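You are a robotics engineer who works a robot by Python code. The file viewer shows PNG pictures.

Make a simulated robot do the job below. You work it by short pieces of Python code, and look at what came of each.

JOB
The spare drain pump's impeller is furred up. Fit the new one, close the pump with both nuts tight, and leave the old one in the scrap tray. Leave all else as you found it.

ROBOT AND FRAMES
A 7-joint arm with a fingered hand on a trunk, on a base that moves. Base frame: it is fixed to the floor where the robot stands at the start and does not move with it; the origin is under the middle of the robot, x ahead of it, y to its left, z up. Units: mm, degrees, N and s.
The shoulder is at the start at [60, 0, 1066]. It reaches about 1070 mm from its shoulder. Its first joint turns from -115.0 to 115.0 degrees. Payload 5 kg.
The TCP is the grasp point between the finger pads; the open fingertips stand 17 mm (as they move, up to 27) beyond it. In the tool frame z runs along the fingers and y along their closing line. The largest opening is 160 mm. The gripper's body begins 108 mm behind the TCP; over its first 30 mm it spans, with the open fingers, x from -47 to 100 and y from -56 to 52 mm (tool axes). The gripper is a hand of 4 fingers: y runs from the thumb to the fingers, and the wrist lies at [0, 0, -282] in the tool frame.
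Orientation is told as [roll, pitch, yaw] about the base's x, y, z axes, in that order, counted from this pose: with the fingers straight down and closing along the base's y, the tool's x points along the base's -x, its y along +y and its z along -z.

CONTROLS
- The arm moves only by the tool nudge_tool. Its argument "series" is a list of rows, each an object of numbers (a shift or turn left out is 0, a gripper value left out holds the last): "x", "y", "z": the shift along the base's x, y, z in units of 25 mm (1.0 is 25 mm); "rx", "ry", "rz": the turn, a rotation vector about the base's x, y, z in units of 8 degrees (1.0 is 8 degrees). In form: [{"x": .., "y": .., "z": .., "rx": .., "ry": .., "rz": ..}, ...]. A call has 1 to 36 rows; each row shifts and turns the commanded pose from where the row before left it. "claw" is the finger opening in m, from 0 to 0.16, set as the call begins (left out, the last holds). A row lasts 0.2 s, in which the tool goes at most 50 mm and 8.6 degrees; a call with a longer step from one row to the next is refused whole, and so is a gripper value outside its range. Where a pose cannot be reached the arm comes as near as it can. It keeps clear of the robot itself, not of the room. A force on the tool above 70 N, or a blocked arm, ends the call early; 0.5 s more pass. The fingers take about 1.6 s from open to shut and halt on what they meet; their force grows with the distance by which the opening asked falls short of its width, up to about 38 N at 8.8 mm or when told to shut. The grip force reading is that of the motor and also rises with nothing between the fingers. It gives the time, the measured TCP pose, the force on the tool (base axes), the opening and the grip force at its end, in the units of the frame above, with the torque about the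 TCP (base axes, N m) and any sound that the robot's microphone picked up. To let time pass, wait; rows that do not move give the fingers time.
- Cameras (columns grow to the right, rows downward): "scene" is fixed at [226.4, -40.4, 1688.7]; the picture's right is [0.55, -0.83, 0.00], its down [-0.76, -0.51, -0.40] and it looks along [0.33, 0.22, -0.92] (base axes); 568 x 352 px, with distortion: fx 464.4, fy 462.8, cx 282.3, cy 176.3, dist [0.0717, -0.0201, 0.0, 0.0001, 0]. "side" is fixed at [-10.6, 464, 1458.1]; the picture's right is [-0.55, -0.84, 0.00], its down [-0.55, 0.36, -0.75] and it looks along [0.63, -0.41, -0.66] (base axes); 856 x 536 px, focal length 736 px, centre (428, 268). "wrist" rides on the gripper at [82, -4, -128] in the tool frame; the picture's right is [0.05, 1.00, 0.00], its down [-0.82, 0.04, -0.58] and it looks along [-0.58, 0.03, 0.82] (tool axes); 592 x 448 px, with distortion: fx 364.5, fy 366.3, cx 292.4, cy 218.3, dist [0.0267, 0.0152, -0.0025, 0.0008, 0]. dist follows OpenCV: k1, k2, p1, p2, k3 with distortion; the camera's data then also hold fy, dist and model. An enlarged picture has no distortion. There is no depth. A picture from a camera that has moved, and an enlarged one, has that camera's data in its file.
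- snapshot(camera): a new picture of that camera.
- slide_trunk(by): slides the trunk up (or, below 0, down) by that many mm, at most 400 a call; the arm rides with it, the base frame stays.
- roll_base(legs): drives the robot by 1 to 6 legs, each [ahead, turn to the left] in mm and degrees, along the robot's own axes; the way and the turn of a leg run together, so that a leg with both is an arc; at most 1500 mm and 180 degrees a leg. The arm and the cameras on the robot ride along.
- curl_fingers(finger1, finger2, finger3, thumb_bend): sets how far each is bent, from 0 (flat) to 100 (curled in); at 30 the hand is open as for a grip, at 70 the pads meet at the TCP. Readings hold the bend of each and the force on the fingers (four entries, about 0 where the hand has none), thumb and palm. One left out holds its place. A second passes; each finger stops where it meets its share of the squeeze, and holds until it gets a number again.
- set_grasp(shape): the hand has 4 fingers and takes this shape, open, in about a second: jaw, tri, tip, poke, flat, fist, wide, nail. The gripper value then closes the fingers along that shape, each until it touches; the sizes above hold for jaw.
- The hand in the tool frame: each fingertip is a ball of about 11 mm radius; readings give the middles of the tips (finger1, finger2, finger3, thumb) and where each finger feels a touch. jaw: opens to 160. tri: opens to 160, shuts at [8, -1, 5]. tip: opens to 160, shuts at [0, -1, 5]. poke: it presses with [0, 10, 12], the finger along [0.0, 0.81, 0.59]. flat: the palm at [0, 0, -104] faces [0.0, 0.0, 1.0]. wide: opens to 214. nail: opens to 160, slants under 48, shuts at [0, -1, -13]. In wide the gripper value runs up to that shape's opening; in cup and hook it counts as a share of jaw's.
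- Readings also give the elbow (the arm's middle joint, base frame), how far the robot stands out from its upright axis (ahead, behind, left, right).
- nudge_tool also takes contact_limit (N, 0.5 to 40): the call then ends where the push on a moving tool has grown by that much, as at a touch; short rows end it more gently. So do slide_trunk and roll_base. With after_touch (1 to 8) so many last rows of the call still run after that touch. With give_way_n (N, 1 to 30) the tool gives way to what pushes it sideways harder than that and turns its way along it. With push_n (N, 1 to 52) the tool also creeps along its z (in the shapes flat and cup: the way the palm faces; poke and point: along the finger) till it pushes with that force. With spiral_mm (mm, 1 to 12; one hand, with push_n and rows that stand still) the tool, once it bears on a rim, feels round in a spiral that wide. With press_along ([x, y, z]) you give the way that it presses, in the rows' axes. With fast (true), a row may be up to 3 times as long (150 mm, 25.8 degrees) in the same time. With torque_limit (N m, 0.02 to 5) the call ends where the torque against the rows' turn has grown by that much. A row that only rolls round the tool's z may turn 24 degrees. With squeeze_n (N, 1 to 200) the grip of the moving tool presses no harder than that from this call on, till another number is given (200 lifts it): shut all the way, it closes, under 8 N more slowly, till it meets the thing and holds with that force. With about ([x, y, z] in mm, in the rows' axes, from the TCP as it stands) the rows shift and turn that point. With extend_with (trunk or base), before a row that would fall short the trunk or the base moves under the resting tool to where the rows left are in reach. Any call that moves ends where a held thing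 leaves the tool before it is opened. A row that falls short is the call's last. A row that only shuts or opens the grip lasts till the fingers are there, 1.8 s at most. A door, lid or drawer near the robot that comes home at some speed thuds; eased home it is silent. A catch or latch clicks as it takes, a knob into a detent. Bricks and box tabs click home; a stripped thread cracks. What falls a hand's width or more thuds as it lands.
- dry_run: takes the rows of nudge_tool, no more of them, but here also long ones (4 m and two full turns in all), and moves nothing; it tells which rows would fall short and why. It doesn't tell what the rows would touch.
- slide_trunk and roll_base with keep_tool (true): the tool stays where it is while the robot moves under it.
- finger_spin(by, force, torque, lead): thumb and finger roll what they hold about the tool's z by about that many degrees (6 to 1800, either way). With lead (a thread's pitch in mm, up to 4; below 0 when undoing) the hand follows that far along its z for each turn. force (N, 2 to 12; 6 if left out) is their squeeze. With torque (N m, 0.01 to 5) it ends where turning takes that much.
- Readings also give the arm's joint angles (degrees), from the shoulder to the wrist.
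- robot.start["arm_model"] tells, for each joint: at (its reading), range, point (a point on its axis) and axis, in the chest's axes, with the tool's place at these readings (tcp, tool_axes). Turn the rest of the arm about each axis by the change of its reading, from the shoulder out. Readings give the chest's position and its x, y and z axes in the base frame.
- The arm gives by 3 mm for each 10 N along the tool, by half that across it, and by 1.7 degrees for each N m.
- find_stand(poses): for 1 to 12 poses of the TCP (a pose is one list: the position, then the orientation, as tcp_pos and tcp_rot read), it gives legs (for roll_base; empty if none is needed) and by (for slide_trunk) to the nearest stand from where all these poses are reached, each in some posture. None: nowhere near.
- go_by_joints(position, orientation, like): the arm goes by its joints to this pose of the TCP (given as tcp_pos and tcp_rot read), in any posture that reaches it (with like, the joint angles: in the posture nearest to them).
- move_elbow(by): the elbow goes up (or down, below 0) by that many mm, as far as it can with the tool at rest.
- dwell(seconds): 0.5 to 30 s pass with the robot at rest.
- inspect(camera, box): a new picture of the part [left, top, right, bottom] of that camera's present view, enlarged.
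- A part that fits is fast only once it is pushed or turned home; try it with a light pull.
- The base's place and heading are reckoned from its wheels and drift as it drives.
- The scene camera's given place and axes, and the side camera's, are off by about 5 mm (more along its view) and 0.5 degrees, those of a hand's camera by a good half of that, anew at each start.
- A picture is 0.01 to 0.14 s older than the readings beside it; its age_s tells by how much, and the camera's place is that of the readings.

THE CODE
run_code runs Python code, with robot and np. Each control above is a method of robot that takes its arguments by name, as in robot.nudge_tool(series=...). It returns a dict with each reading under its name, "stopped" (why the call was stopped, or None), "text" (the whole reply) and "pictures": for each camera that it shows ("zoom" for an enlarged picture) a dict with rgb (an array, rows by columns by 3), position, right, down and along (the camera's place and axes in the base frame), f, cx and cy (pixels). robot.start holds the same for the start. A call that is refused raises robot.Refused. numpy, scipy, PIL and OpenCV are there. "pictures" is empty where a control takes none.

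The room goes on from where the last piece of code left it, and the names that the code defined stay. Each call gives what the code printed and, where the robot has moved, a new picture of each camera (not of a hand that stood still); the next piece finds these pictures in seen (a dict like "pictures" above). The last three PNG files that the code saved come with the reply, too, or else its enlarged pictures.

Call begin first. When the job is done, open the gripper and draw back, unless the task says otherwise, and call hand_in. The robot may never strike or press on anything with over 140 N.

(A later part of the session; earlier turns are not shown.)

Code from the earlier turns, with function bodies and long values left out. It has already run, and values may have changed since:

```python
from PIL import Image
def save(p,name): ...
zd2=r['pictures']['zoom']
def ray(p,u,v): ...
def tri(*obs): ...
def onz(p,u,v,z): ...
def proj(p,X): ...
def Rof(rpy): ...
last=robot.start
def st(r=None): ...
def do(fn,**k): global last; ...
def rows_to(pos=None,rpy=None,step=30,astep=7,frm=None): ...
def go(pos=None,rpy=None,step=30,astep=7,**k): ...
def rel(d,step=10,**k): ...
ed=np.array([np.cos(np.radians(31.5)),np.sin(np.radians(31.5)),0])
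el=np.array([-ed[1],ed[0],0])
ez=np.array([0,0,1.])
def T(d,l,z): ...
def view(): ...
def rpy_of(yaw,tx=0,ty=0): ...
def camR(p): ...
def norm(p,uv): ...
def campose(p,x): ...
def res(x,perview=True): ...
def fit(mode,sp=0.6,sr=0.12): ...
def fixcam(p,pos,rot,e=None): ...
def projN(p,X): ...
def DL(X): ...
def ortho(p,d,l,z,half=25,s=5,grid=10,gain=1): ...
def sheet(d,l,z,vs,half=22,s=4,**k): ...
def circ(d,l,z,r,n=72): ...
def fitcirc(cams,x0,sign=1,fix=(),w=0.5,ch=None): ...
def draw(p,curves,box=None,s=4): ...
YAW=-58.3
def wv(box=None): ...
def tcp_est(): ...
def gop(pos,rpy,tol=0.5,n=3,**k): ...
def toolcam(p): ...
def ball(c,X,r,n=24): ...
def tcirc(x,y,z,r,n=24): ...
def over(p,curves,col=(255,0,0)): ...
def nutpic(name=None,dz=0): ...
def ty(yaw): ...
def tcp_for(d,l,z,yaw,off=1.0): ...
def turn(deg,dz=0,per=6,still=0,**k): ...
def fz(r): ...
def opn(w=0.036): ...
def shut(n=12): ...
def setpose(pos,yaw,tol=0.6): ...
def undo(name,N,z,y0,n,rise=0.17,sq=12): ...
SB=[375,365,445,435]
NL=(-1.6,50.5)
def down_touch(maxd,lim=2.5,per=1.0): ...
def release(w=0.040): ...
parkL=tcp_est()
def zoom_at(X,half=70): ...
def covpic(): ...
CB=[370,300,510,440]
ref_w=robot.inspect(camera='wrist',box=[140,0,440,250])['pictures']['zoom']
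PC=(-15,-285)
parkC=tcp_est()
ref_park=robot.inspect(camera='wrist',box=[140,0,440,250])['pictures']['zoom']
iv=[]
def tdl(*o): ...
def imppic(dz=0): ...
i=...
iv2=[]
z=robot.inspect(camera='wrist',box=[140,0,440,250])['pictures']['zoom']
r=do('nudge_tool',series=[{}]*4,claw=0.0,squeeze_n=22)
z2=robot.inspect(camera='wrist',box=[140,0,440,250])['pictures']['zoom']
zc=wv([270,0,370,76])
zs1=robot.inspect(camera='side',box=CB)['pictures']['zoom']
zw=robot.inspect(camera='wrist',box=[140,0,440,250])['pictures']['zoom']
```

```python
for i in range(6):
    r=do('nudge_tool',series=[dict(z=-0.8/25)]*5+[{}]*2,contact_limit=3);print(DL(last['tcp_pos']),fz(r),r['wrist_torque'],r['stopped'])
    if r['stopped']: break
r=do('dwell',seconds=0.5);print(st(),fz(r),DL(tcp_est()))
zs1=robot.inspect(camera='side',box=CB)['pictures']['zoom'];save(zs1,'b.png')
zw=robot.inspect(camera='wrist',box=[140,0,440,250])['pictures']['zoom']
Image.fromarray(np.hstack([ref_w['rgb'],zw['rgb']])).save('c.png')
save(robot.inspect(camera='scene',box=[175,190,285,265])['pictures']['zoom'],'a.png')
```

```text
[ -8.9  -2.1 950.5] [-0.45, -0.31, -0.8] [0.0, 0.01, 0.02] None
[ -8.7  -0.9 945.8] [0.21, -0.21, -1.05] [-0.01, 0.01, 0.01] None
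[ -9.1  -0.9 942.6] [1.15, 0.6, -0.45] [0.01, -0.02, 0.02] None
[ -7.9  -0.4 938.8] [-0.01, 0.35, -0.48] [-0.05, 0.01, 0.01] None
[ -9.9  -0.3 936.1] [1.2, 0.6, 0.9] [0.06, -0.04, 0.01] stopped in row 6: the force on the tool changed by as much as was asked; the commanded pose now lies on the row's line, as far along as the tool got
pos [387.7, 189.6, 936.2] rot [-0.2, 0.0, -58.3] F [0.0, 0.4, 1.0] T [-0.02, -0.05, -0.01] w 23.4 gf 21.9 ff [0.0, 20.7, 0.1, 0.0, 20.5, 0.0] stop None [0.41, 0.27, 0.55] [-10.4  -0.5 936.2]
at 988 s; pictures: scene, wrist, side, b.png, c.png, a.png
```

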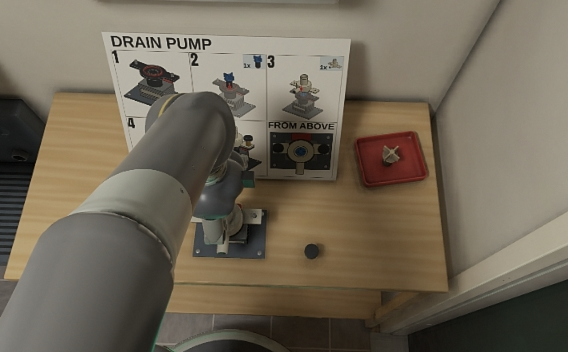

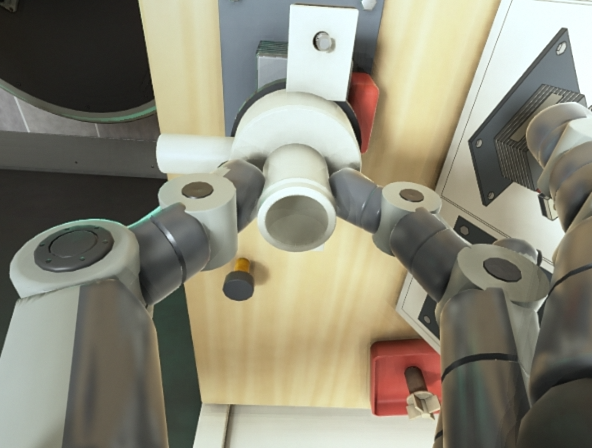

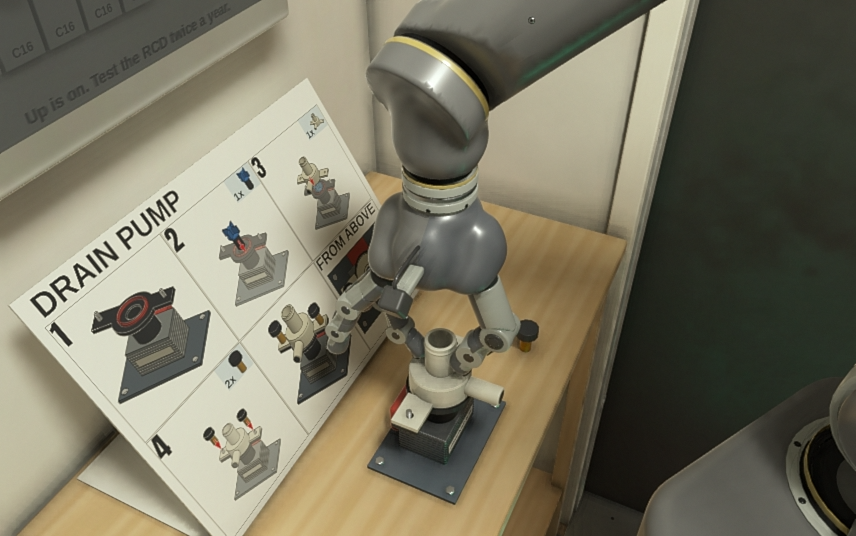

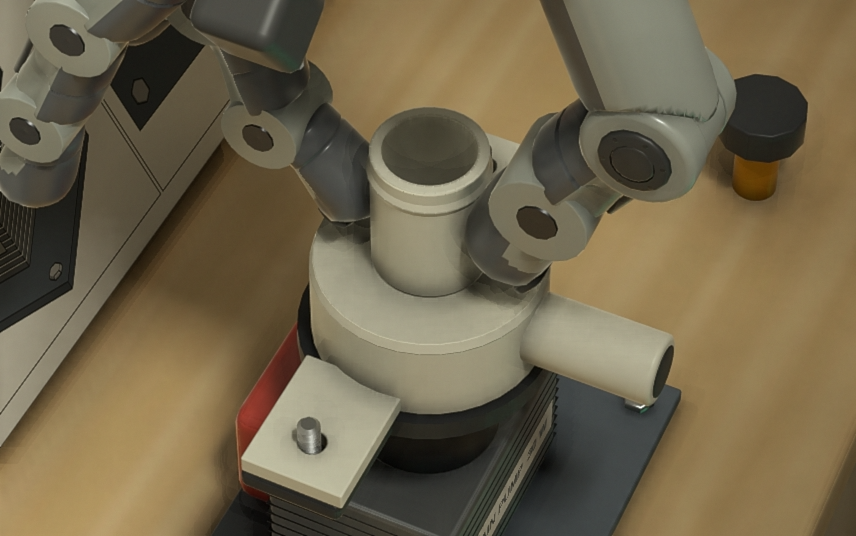

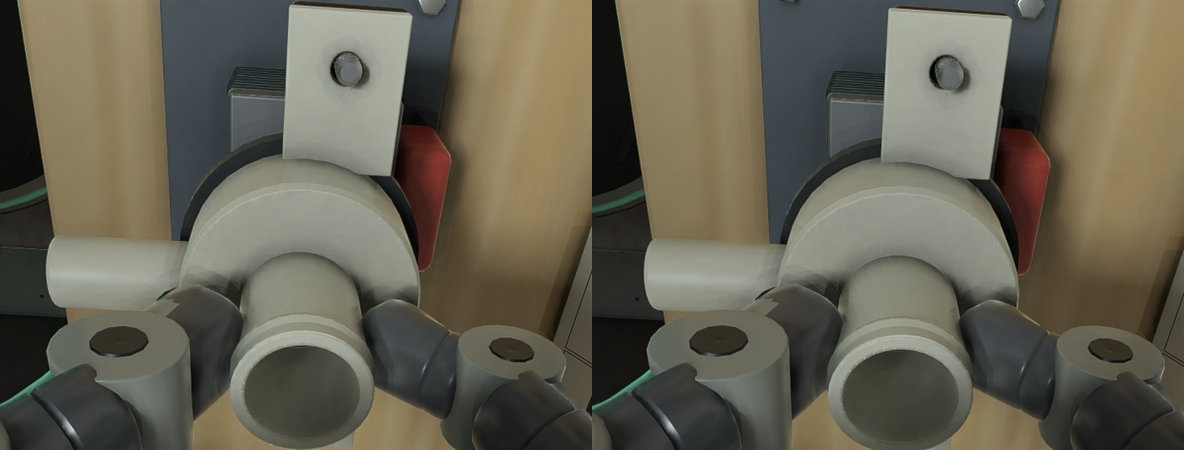

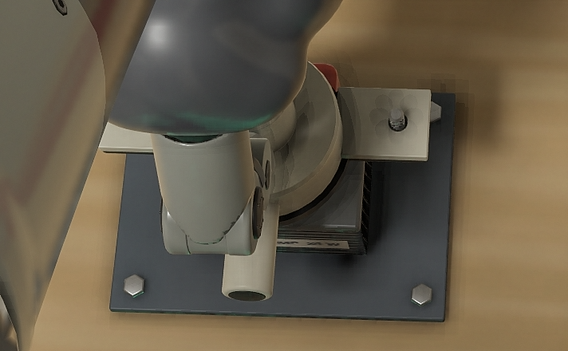

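```python
rel(0.6*ed,step=2)
for i in range(3):
    r=do('nudge_tool',series=[dict(z=-0.7/25),{},{},{}]);print(DL(last['tcp_pos']),fz(r))
    if fz(r)[2]>4: break
do('nudge_tool',series=[dict(z=0.6*(i+1)/25),{}])
release(0.048)
rel([0,0,45],step=8)
zs1=robot.inspect(camera='side',box=CB)['pictures']['zoom']
Image.fromarray(zs1['rgb']//2+zd2['rgb']//2).save('b.png')
go(T(-45,150,985),[0,0,YAW],step=25)
do('nudge_tool',series=[{}]*3,claw=0.040)
pk=parkL+1.5*ty(YAW)
gop(pk+[0,0,35],[0,0,YAW],step=20)
gop(pk+[0,0,0.5],[0,0,YAW],step=6,contact_limit=3)
nutpic('a.png');
```

```text
pos [387.7, 189.6, 936.2] rot [-0.2, 0.0, -58.3] F [0.9, 0.8, 0.3] T [0.02, -0.07, 0.03] w 23.4 gf 21.9 ff [0.1, 20.8, 0.1, 0.0, 20.5, 0.0] stop None
[-10.1  -0.2 935.9] [-0.12, -0.61, 2.46]
[-10.1  -0.7 935.8] [-0.39, 0.47, 2.99]
[-10.1  -0.7 935.6] [-0.41, -0.18, 5.21]
24.1 6.4 [0.1, 7.9, 0.0, 0.0, 7.4, 0.1] [0.29, 0.31, 1.78]
25.6 3.1 [0.0, 3.8, 0.2, 0.0, 3.6, 0.1] [0.54, 0.38, 1.91]
pos [387.7, 189.1, 935.6] rot [-0.3, 0.1, -58.2] F [-0.6, 1.2, 0.2] T [0.0, -0.01, 0.0] w 46.7 gf 0.0 ff [0.0, 0.0, 0.1, 0.0, 0.0, 0.0] stop None
pos [388.3, 188.8, 982.1] rot [-0.2, 0.1, -58.2] F [0.7, 0.3, -0.2] T [0.02, -0.01, -0.01] w 46.7 gf 0.0 ff [0.1, 0.0, 0.0, 0.0, 0.1, 0.1] stop None
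pos [278.8, 300.4, 981.6] rot [-0.2, 0.0, -58.2] F [-0.8, -0.8, -0.5] T [0.01, -0.03, 0.02] w 46.7 gf 0.0 ff [0.1, 0.0, 0.0, 0.0, 0.0, 0.0] stop None
pos [279.5, 298.7, 868.7] rot [0.1, 0.0, -58.3] F [-0.3, -0.2, -0.5] T [0.06, 0.0, -0.01] w 40.5 gf 0.0 ff [0.0, 0.0, 0.1, 0.0, 0.0, 0.0] stop None
  -> [-43.5 150.9 868.4] [0.1, 0.0, -58.3] [-0.1, -0.8, 0.1] None
pos [281.0, 301.1, 833.8] rot [0.1, 0.0, -58.3] F [0.2, 1.1, -0.3] T [0.01, -0.03, 0.0] w 40.5 gf 0.0 ff [0.0, 0.0, 0.0, 0.0, 0.0, 0.0] stop None
  -> [-43.4 150.8 834.1] [0.1, 0.0, -58.3] [0.2, 1.1, -0.3] None
at 1006 s; pictures: scene, wrist, side, b.png, a.png
```

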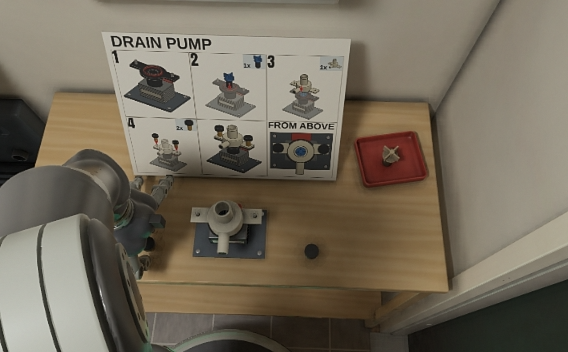

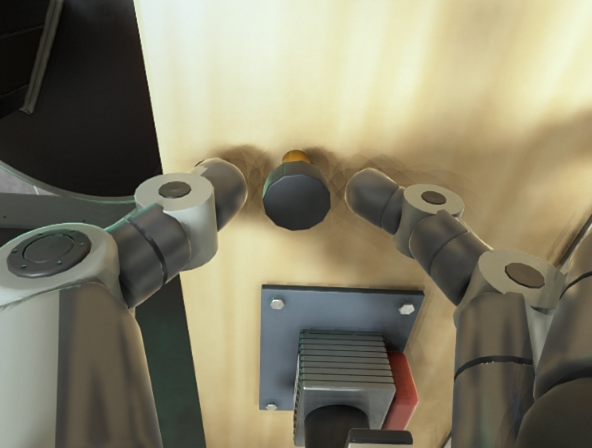

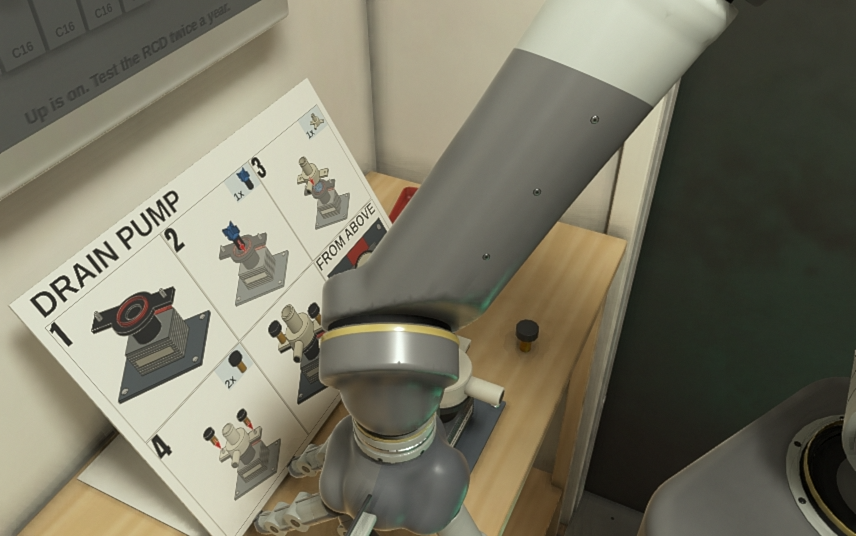

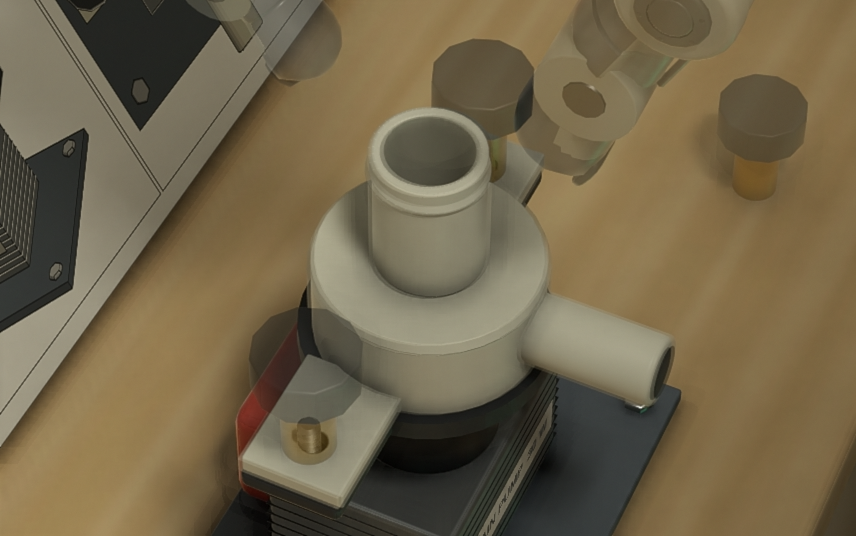

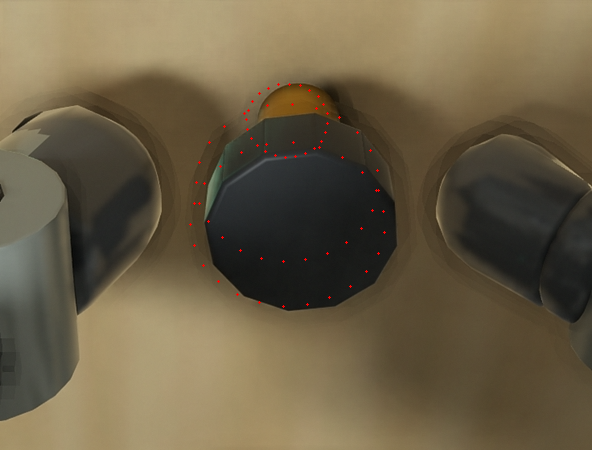

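```python
r=do('nudge_tool',series=[{}]*2,claw=0.0,squeeze_n=4);print(st(),r.get('touch'))
r=do('nudge_tool',series=[{}]*4,claw=0.0,squeeze_n=14);print(st(),r.get('touch'),fz(r))
a=nutpic()
rel([0,0,20],step=5)
go(T(-43,150,975),[0,0,YAW],step=15)
YS=-45
go(tcp_for(*NL,975,YS,-0.5),[0,0,YS],step=15)
gop(tcp_for(*NL,942,YS,-0.5),[0,0,YS],step=8,contact_limit=3)
b=nutpic()
Image.fromarray(np.hstack([a,b])).save('a.png')
save(robot.inspect(camera='side',box=SB)['pictures']['zoom'],'b.png')
save(robot.inspect(camera='wrist',box=[245,110,345,186])['pictures']['zoom'],'c.png')
```

```text
pos [281.0, 301.2, 833.9] rot [0.1, 0.0, -58.3] F [0.1, -0.5, 0.2] T [0.02, -0.04, -0.02] w 23.9 gf 4.0 ff [0.0, 3.6, 0.0, 0.0, 3.7, 0.0] stop None [None, [-0.3, 12.4, 7.5], None, [-0.2, -14.8, 3.6]]
pos [281.0, 301.2, 833.9] rot [0.1, 0.0, -58.3] F [1.1, -0.6, 0.5] T [0.0, -0.01, 0.0] w 23.8 gf 13.9 ff [0.0, 12.1, 0.0, 0.0, 12.1, 0.0] stop None [None, [0.0, 12.6, 5.6], None, [0.2, -14.7, 3.5]] [0.01, 0.09, 0.04]
pos [279.3, 300.7, 852.8] rot [0.2, 0.0, -58.3] F [0.6, 0.1, -1.2] T [0.01, 0.0, 0.04] w 23.8 gf 13.9 ff [0.1, 12.0, 0.1, 0.0, 12.2, 0.0] stop None
pos [282.0, 300.5, 975.7] rot [-0.3, 0.0, -58.3] F [0.0, 1.2, -0.5] T [0.0, 0.0, -0.01] w 23.7 gf 14.3 ff [0.0, 12.0, 0.0, 0.1, 12.1, 0.0] stop None
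pos [368.7, 237.6, 975.5] rot [0.0, -0.1, -45.5] F [-0.4, 0.3, -0.9] T [0.03, 0.0, -0.01] w 23.7 gf 13.7 ff [0.1, 12.0, 0.1, 0.0, 12.1, 0.0] stop None
pos [366.5, 236.6, 942.2] rot [0.0, -0.2, -45.0] F [0.0, 0.2, -0.8] T [-0.01, 0.04, 0.02] w 23.7 gf 14.0 ff [0.0, 12.1, 0.0, 0.1, 12.1, 0.1] stop None
  -> [ -1.5  50.4 942.5] [0.0, -0.2, -45.0] [0.5, 0.4, -1.3] None
at 1017 s; pictures: scene, wrist, side, a.png, b.png, c.png
```

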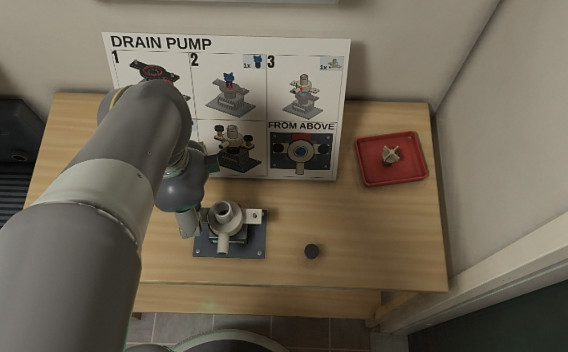

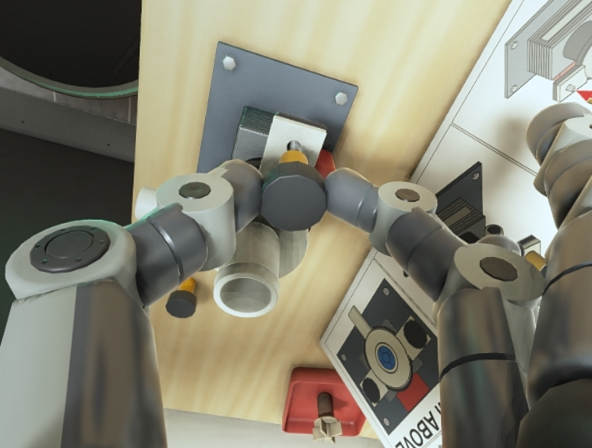

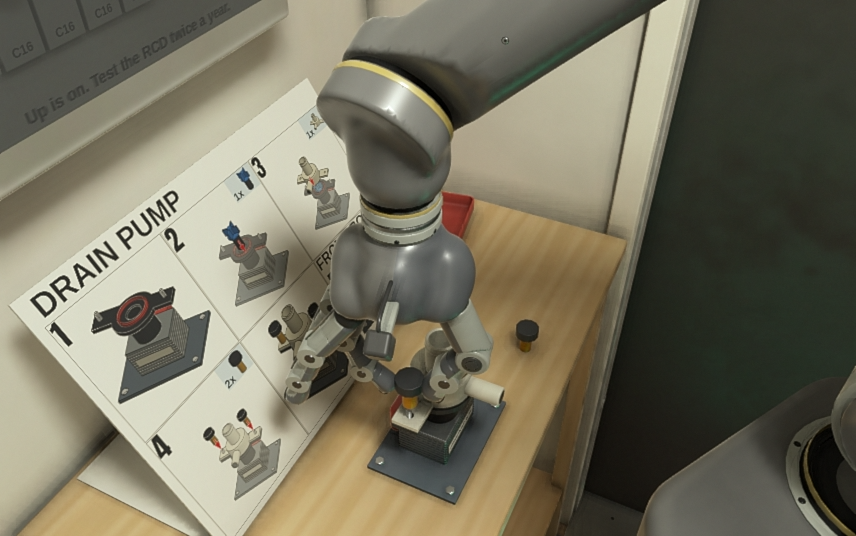

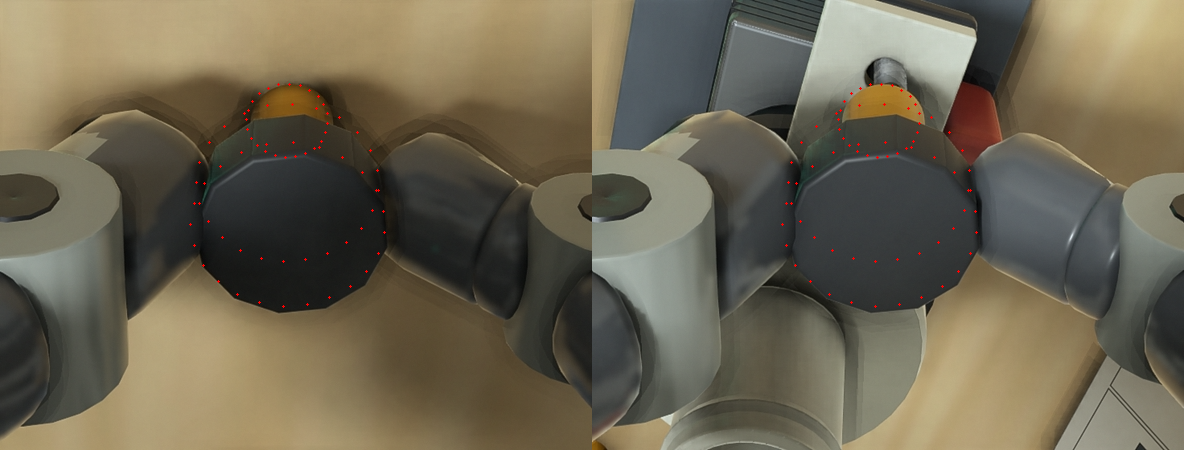

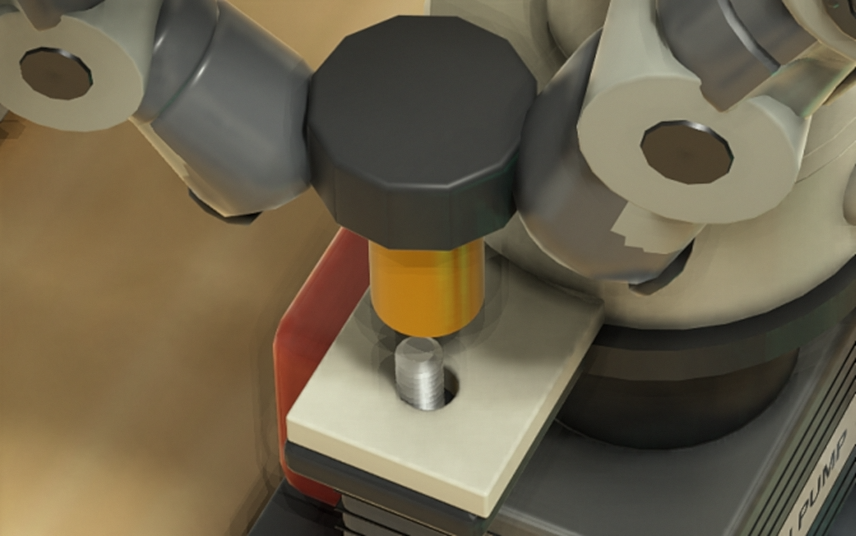

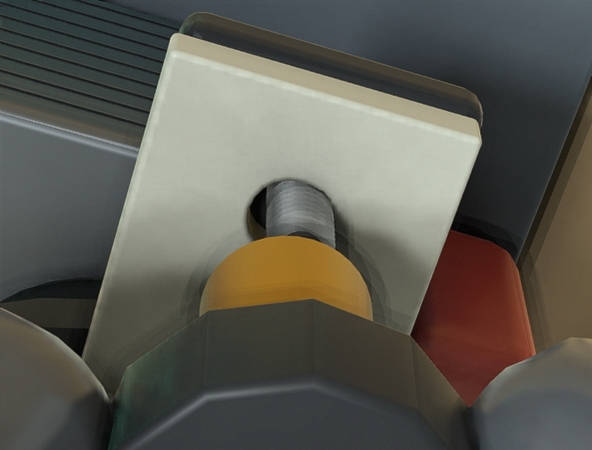

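```python
def delta(X,obs):
    A=[];b=[]
    for c,du in obs:
        J=np.column_stack([projN(c,X+e)-projN(c,X) for e in (ed,el,ez)]);A.append(J);b+=list(du)
    A=np.vstack(A);x=np.linalg.lstsq(A,np.array(b,float),rcond=None)[0];return x,A@x-b
cs_=robot.inspect(camera='side',box=SB)['pictures']['zoom'];cw_=wv([245,110,345,186])
print(delta(T(*NL,900),[(cs_,(8.5,-55.7)),(cw_,(-14.5,55))]))
rel(1.3*ed-0.2*el+np.array([0,0,-7]),step=2,contact_limit=2.5)
do('dwell',seconds=0.5);print(DL(tcp_est()))
save(robot.inspect(camera='side',box=SB)['pictures']['zoom'],'b.png')
save(robot.inspect(camera='wrist',box=[245,110,345,186])['pictures']['zoom'],'c.png')
```

```text
(array([-1.47,  0.25, 11.99]), array([-0.4 ,  0.15, -0.26,  0.14]))
pos [369.4, 237.8, 934.5] rot [-0.1, -0.2, -45.0] F [-0.4, 0.2, -0.5] T [0.01, -0.01, 0.02] w 23.7 gf 14.7 ff [0.0, 12.0, 0.1, 0.1, 12.2, 0.1] stop None
[ -0.5  49.9 934.4]
at 1018 s; pictures: scene, wrist, side, b.png, c.png
```

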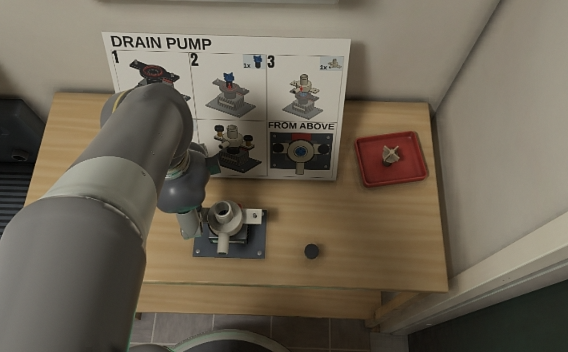

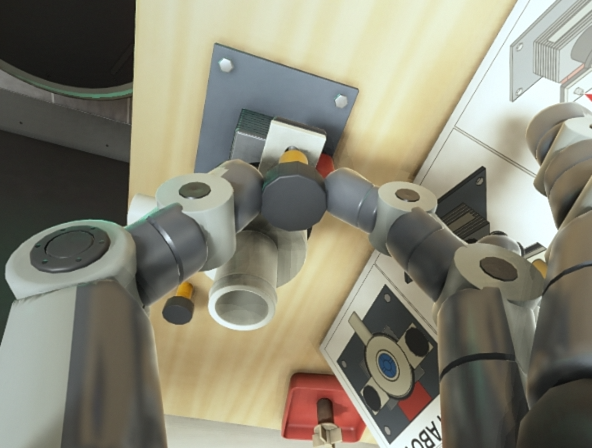

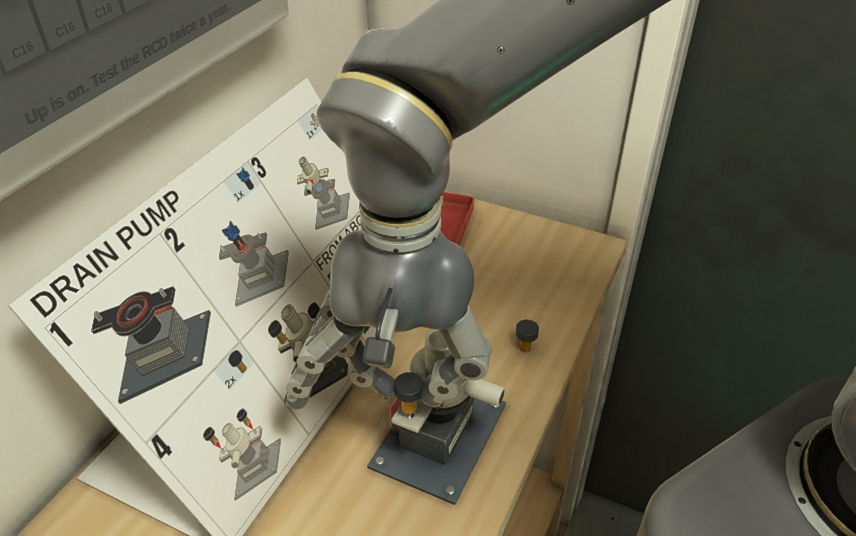

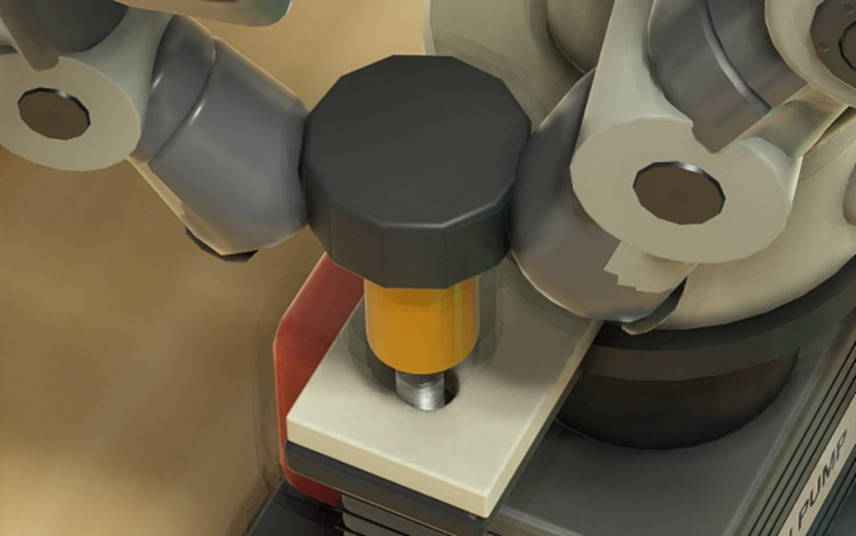

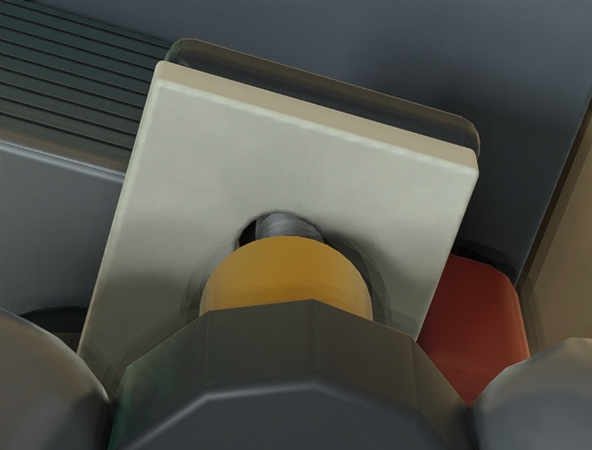

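```python
rel(0.3*ed+np.array([0,0,-0.5]),step=2)
down_touch(8,lim=2.5,per=0.5)
def press_to(F,mx=6):
    for i in range(mx):
        r=do('nudge_tool',series=[{},{},{}]);f=fz(r)[2]
        if abs(f-F)<0.9: break
        do('nudge_tool',series=[dict(z=float(np.clip((f-F)/3.0,-1,1))/25)])
    return f
print('press',press_to(3.5),DL(tcp_est()))
s0=robot.inspect(camera='side',box=SB)['pictures']['zoom']
def turn(deg,dz=0,per=6,still=0,yo=-0.3,**k):
    n=int(np.ceil(abs(deg)/per));ab=(yo*ty(last['tcp_rot'][2])).tolist()
    return do('nudge_tool',series=[dict(rz=deg/n/8,z=dz/n/25)]*n+[{}]*still,about=ab,**k)
for i in range(4):
    r=turn(-14.5,dz=-0.05,per=5,still=2,torque_limit=0.25);print(DL(r['tcp_pos']),r['tcp_rot'],fz(r),r['wrist_torque'],r['stopped'],[l for l in r['text'].split('\n') if 'sound' in l or 'hear' in l])
    if r['stopped']: break
print('unload',press_to(0))
r=do('nudge_tool',series=[dict(z=1.5/25),{},{},{}]);print('pull',fz(r),DL(r['tcp_pos']))
r=do('nudge_tool',series=[dict(z=-1.5/25),{},{},{}]);print(fz(r))
s1=robot.inspect(camera='side',box=SB)['pictures']['zoom']
Image.fromarray(np.hstack([s0['rgb'],s1['rgb']])).save('b.png');nutpic('a.png');
```

```text
pos [369.4, 237.9, 934.7] rot [0.0, -0.2, -45.0] F [-0.1, 0.9, 0.4] T [0.02, -0.01, 0.0] w 23.7 gf 14.0 ff [0.1, 11.9, 0.0, 0.0, 12.1, 0.0] stop None
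touch [ -0.1  50.5 928.6] [0.0, -0.1, -45.0] [-0.34, 0.93, -1.29] 23.3
press 2.69 [ -0.7  51.  927.7]
[  0.5  50.2 928.1] [0.0, -0.2, -58.8] [-0.1, -0.29, 2.72] [0.01, 0.01, 0.05] None []
[ -1.   51.  928.7] [0.0, 0.1, -73.7] [0.29, -0.3, 2.3] [-0.01, -0.03, 0.01] None []
[ -1.1  50.7 928.7] [0.3, 0.3, -88.1] [2.66, 0.75, 2.68] [0.0, -0.01, 0.02] None []
[ -1.   50.6 928.8] [0.2, 0.0, -102.8] [2.79, 0.16, 0.39] [0.0, -0.02, 0.01] None []
unload 0.06
pull [2.26, 1.77, -2.14] [  1.1  49.8 928.5]
[3.24, 0.15, -0.27]
at 1036 s; pictures: scene, wrist, side, b.png, a.png
```

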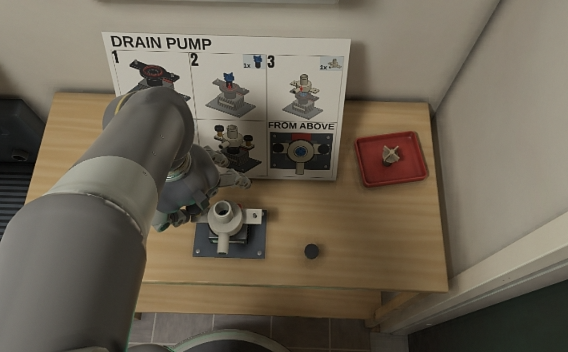

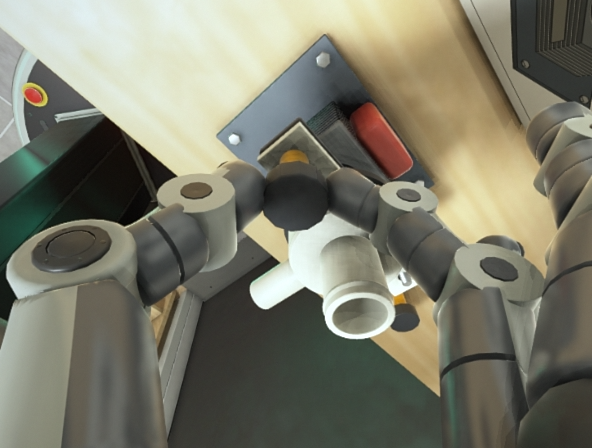

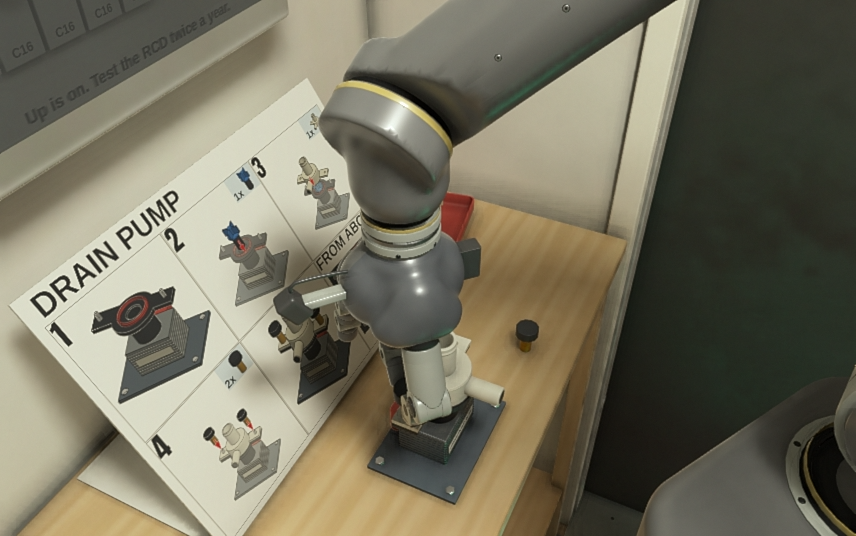

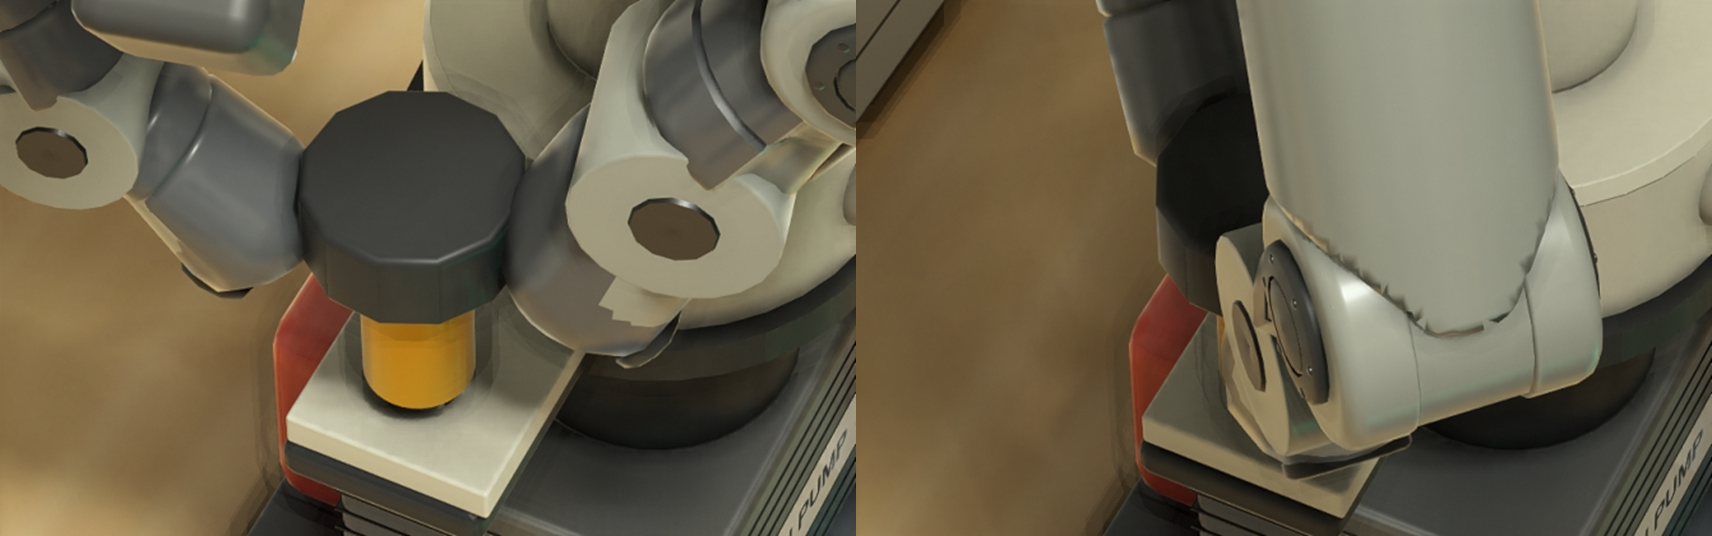

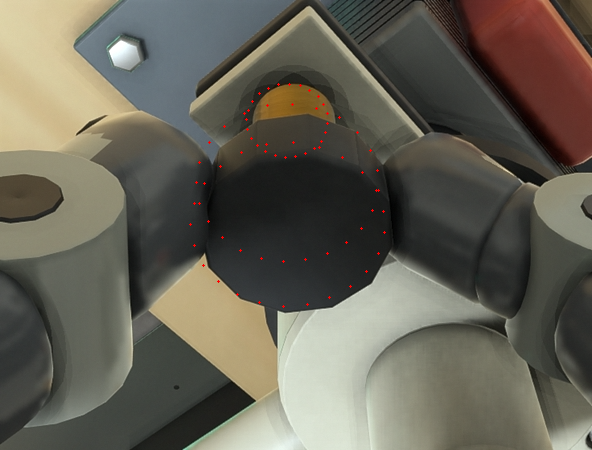

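```python
r=do('nudge_tool',series=[dict(z=2.5/25),{},{},{}]);f=fz(r)[2];print('pull',fz(r))
do('nudge_tool',series=[dict(z=-2.5/25),{},{}])
cin={'L':58,'R':0}
def sounds(r): return [l for l in r['text'].split('\n') if any(w in l for w in ('sound','hear','click','crack','thud'))]
def doup(name,N,z,y0,n,sq=12,tl=0.12):
    for i in range(n):
        opn();turn(y0-last['tcp_rot'][2],per=12)
        setpose(tcp_for(*N,z,y0,0.3),y0)
        r=shut(sq)
        if r['grip_width']<18 or r['grip_width']>28: print('odd grip',st());return None,z
        ya=r['tcp_rot'][2]
        r=turn(-60,dz=-0.17,per=6,still=2,torque_limit=tl)
        a=ya-r['tcp_rot'][2];cin[name]+=a;z-=a/360
        print(round(cin[name]),DL(last['tcp_pos']),last['tcp_rot'][2],last['grip_width'],fz(r),r['wrist_torque'][2],sounds(r))
        if r['stopped']: print(r['stopped']);return True,z
    return False,z
if f<-3:
    NL=(-1.2,50.6)
    seat,zL=doup('L',NL,930.0,-43.3,12)
    opn();turn(-43.3-last['tcp_rot'][2],per=12)
    save(robot.inspect(camera='side',box=SB)['pictures']['zoom'],'b.png')
```

```text
pull [3.55, 0.26, -5.82]
118 [  1.   50.6 930.6] -103.6 24.1 [2.57, 1.34, -0.04] 0.03 []
178 [  0.4  52.4 931. ] -103.7 22.6 [3.61, -0.81, -0.11] 0.02 []
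238 [ -0.4  49.7 929.4] -103.5 24.5 [0.76, -1.34, 0.19] 0.05 []
298 [ -0.5  49.1 930. ] -103.3 24.1 [2.38, 0.54, -0.2] 0.04 []
358 [  0.6  50.9 929.6] -103.7 23.4 [-0.21, 0.38, 0.26] 0.07 []
419 [ -1.6  50.6 930.7] -103.5 22.2 [2.82, 1.13, 0.19] -0.03 []
479 [ -0.4  48.9 929.8] -103.4 22.2 [3.03, 1.72, 0.33] 0.0 []
539 [ -1.5  49.8 928.2] -103.7 23.4 [1.37, 0.77, 0.26] 0.03 []
599 [ -0.8  51.1 928.8] -103.4 23.6 [2.23, 1.45, 0.17] 0.04 []
659 [  0.6  50.9 929. ] -103.5 22.8 [-0.6, -0.32, -0.1] 0.03 []
719 [ -1.1  51.1 928.5] -103.4 23.4 [1.62, 2.06, -0.02] 0.05 []
779 [ -1.1  50.2 928.3] -103.3 22.7 [0.94, 0.3, -0.13] 0.02 []
at 1137 s; pictures: scene, wrist, side, b.png
```

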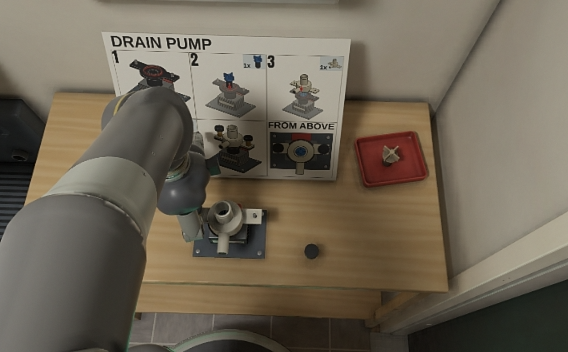

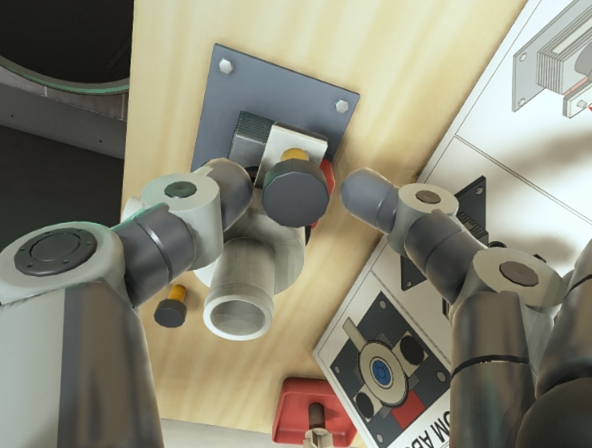

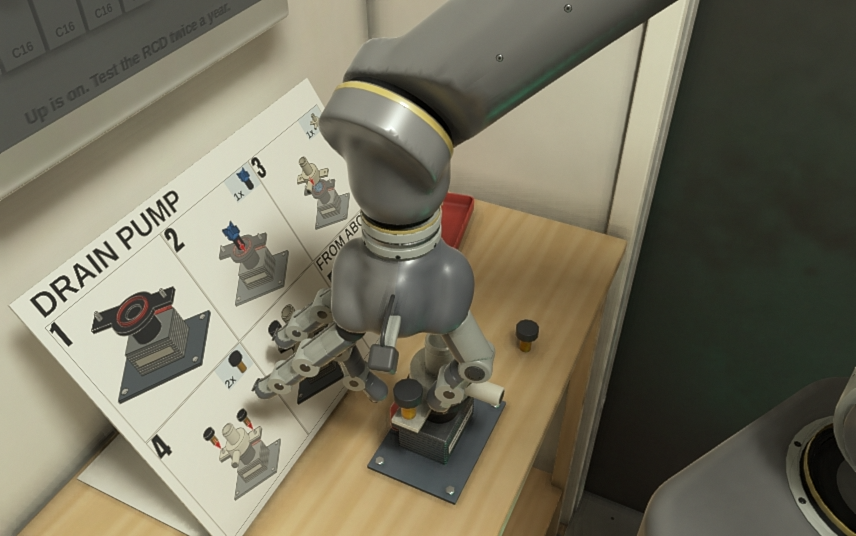

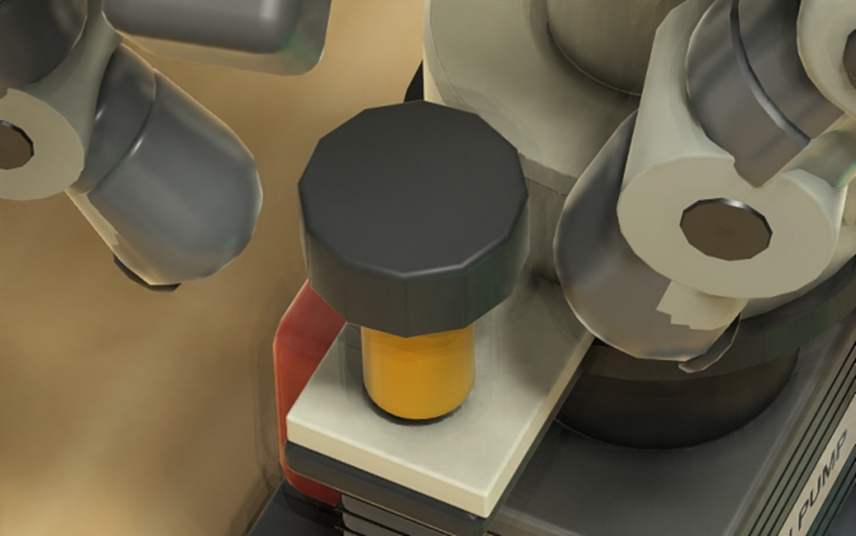

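```python
seat,zL=doup('L',NL,zL,-43.3,20)
print(seat,zL,st())
r=do('dwell',seconds=0.5);print(r['wrist_torque'])
nutpic('a.png');
```

```text
Traceback (most recent call last):
  File "code62", line 1, in <module>
    seat,zL=doup('L',NL,zL,-43.3,20)
            ~~~~^^^^^^^^^^^^^^^^^^^^
  File "code61", line 7, in doup
    opn();turn(y0-last['tcp_rot'][2],per=12)
          ~~~~^^^^^^^^^^^^^^^^^^^^^^^^^^^^^^
  File "code60", line 13, in turn
    return do('nudge_tool',series=[dict(rz=deg/n/8,z=dz/n/25)]*n+[{}]*still,about=ab,**k)
                                           ~~~^~
ZeroDivisionError: float division by zero
at 1138 s; pictures: scene, wrist, side
```

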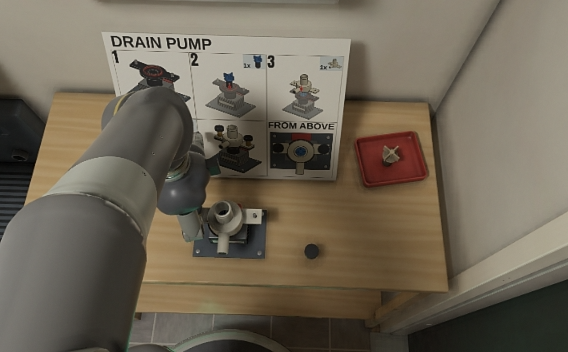

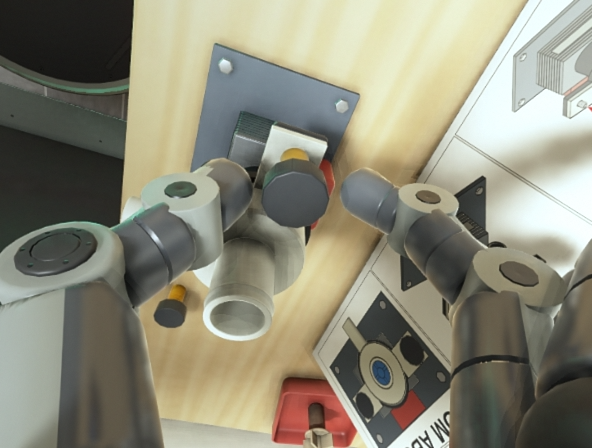

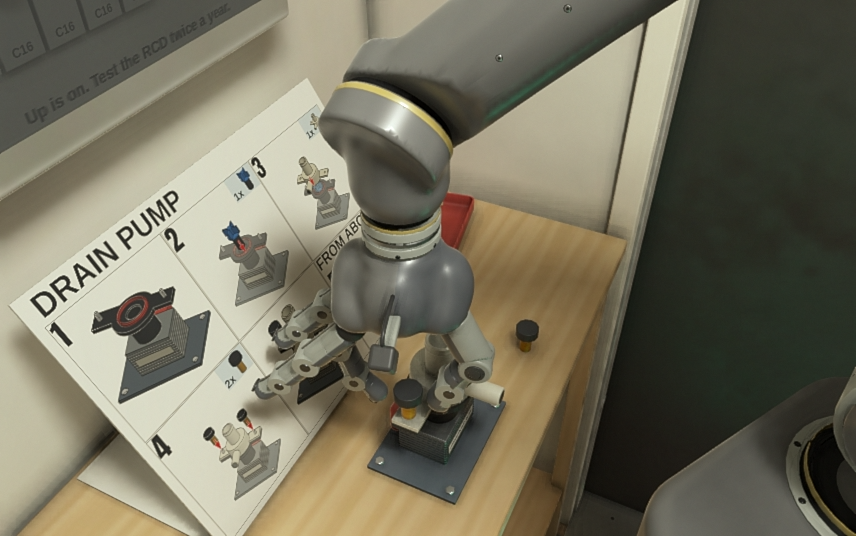

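```python
def turn(deg,dz=0,per=6,still=0,yo=-0.3,**k):
    n=max(1,int(np.ceil(abs(deg)/per)));ab=(yo*ty(last['tcp_rot'][2])).tolist()
    return do('nudge_tool',series=[dict(rz=deg/n/8,z=dz/n/25)]*n+[{}]*still,about=ab,**k)
seat,zL=doup('L',NL,zL,-43.3,20)
print(seat,zL,st())
r=do('dwell',seconds=0.5);print(r['wrist_torque'])
nutpic('a.png');
```

```text
839 [ -0.7  49.7 928.8] -103.3 23.1 [1.71, 2.35, -0.59] 0.03 []
899 [ -0.7  50.1 928.3] -103.5 22.3 [3.13, 1.35, -0.09] 0.02 []
959 [ -0.5  50.1 928.5] -103.7 22.8 [3.94, -0.31, 0.52] 0.04 []
1019 [  0.3  49.8 927.7] -103.2 23.2 [0.17, -0.52, 0.23] 0.03 []
1079 [ -0.3  49.  926.4] -103.5 22.7 [0.33, -0.56, 0.08] 0.02 []
1138 [ -0.2  48.8 925.9] -103.1 22.1 [-0.2, -0.53, 0.04] 0.05 []
1198 [  0.9  48.9 927.3] -103.4 22.4 [0.2, -1.22, 0.15] 0.03 []
1258 [ -0.1  49.3 927.4] -103.7 21.2 [1.7, -3.24, 0.06] 0.05 []
1318 [ -1.6  50.5 925.1] -103.5 22.9 [1.78, 0.91, -0.21] 0.04 []
1378 [  0.9  50.  924.9] -103.6 23.9 [1.53, 1.68, 0.15] 0.04 []
1438 [ -0.4  50.5 925.5] -103.4 22.3 [2.64, 1.22, -0.11] 0.03 []
1498 [ -0.2  51.  925. ] -103.4 23.7 [3.06, 1.57, 0.24] 0.0 []
1559 [ -0.2  50.3 924.9] -103.5 23.8 [3.25, 0.74, 0.08] 0.04 []
1619 [  0.4  51.5 925.5] -103.4 24.7 [2.64, 1.45, -0.04] 0.06 []
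1679 [ -0.8  51.4 925.4] -103.3 23.8 [0.36, 1.43, -0.37] 0.04 []
1739 [  0.   51.  924.4] -103.3 23.7 [2.76, 1.13, 0.1] 0.06 []
1799 [  0.1  49.7 924.4] -103.7 23.6 [0.38, -0.96, 0.69] 0.04 []
1859 [  0.7  50.8 924.7] -103.7 23.1 [2.19, 1.32, -0.15] 0.08 []
1897 [  0.5  52.  924.6] -81.4 23.4 [-0.4, 2.0, 0.4] 0.1 []
stopped in row 7: the torque grew by the amount asked; the commanded pose is now the measured one
True 924.8916666666668 pos [369.3, 239.6, 924.6] rot [0.3, 0.1, -81.4] F [-0.4, 2.0, 0.4] T [0.02, -0.01, 0.1] w 23.4 gf 11.8 ff [0.1, 11.0, 0.1, 0.1, 10.1, 0.0] stop stopped in row 7: the torque grew by the amount asked; the commanded pose is now the measured one
[0.0, -0.01, 0.09]
at 1285 s; pictures: scene, wrist, side, a.png
```

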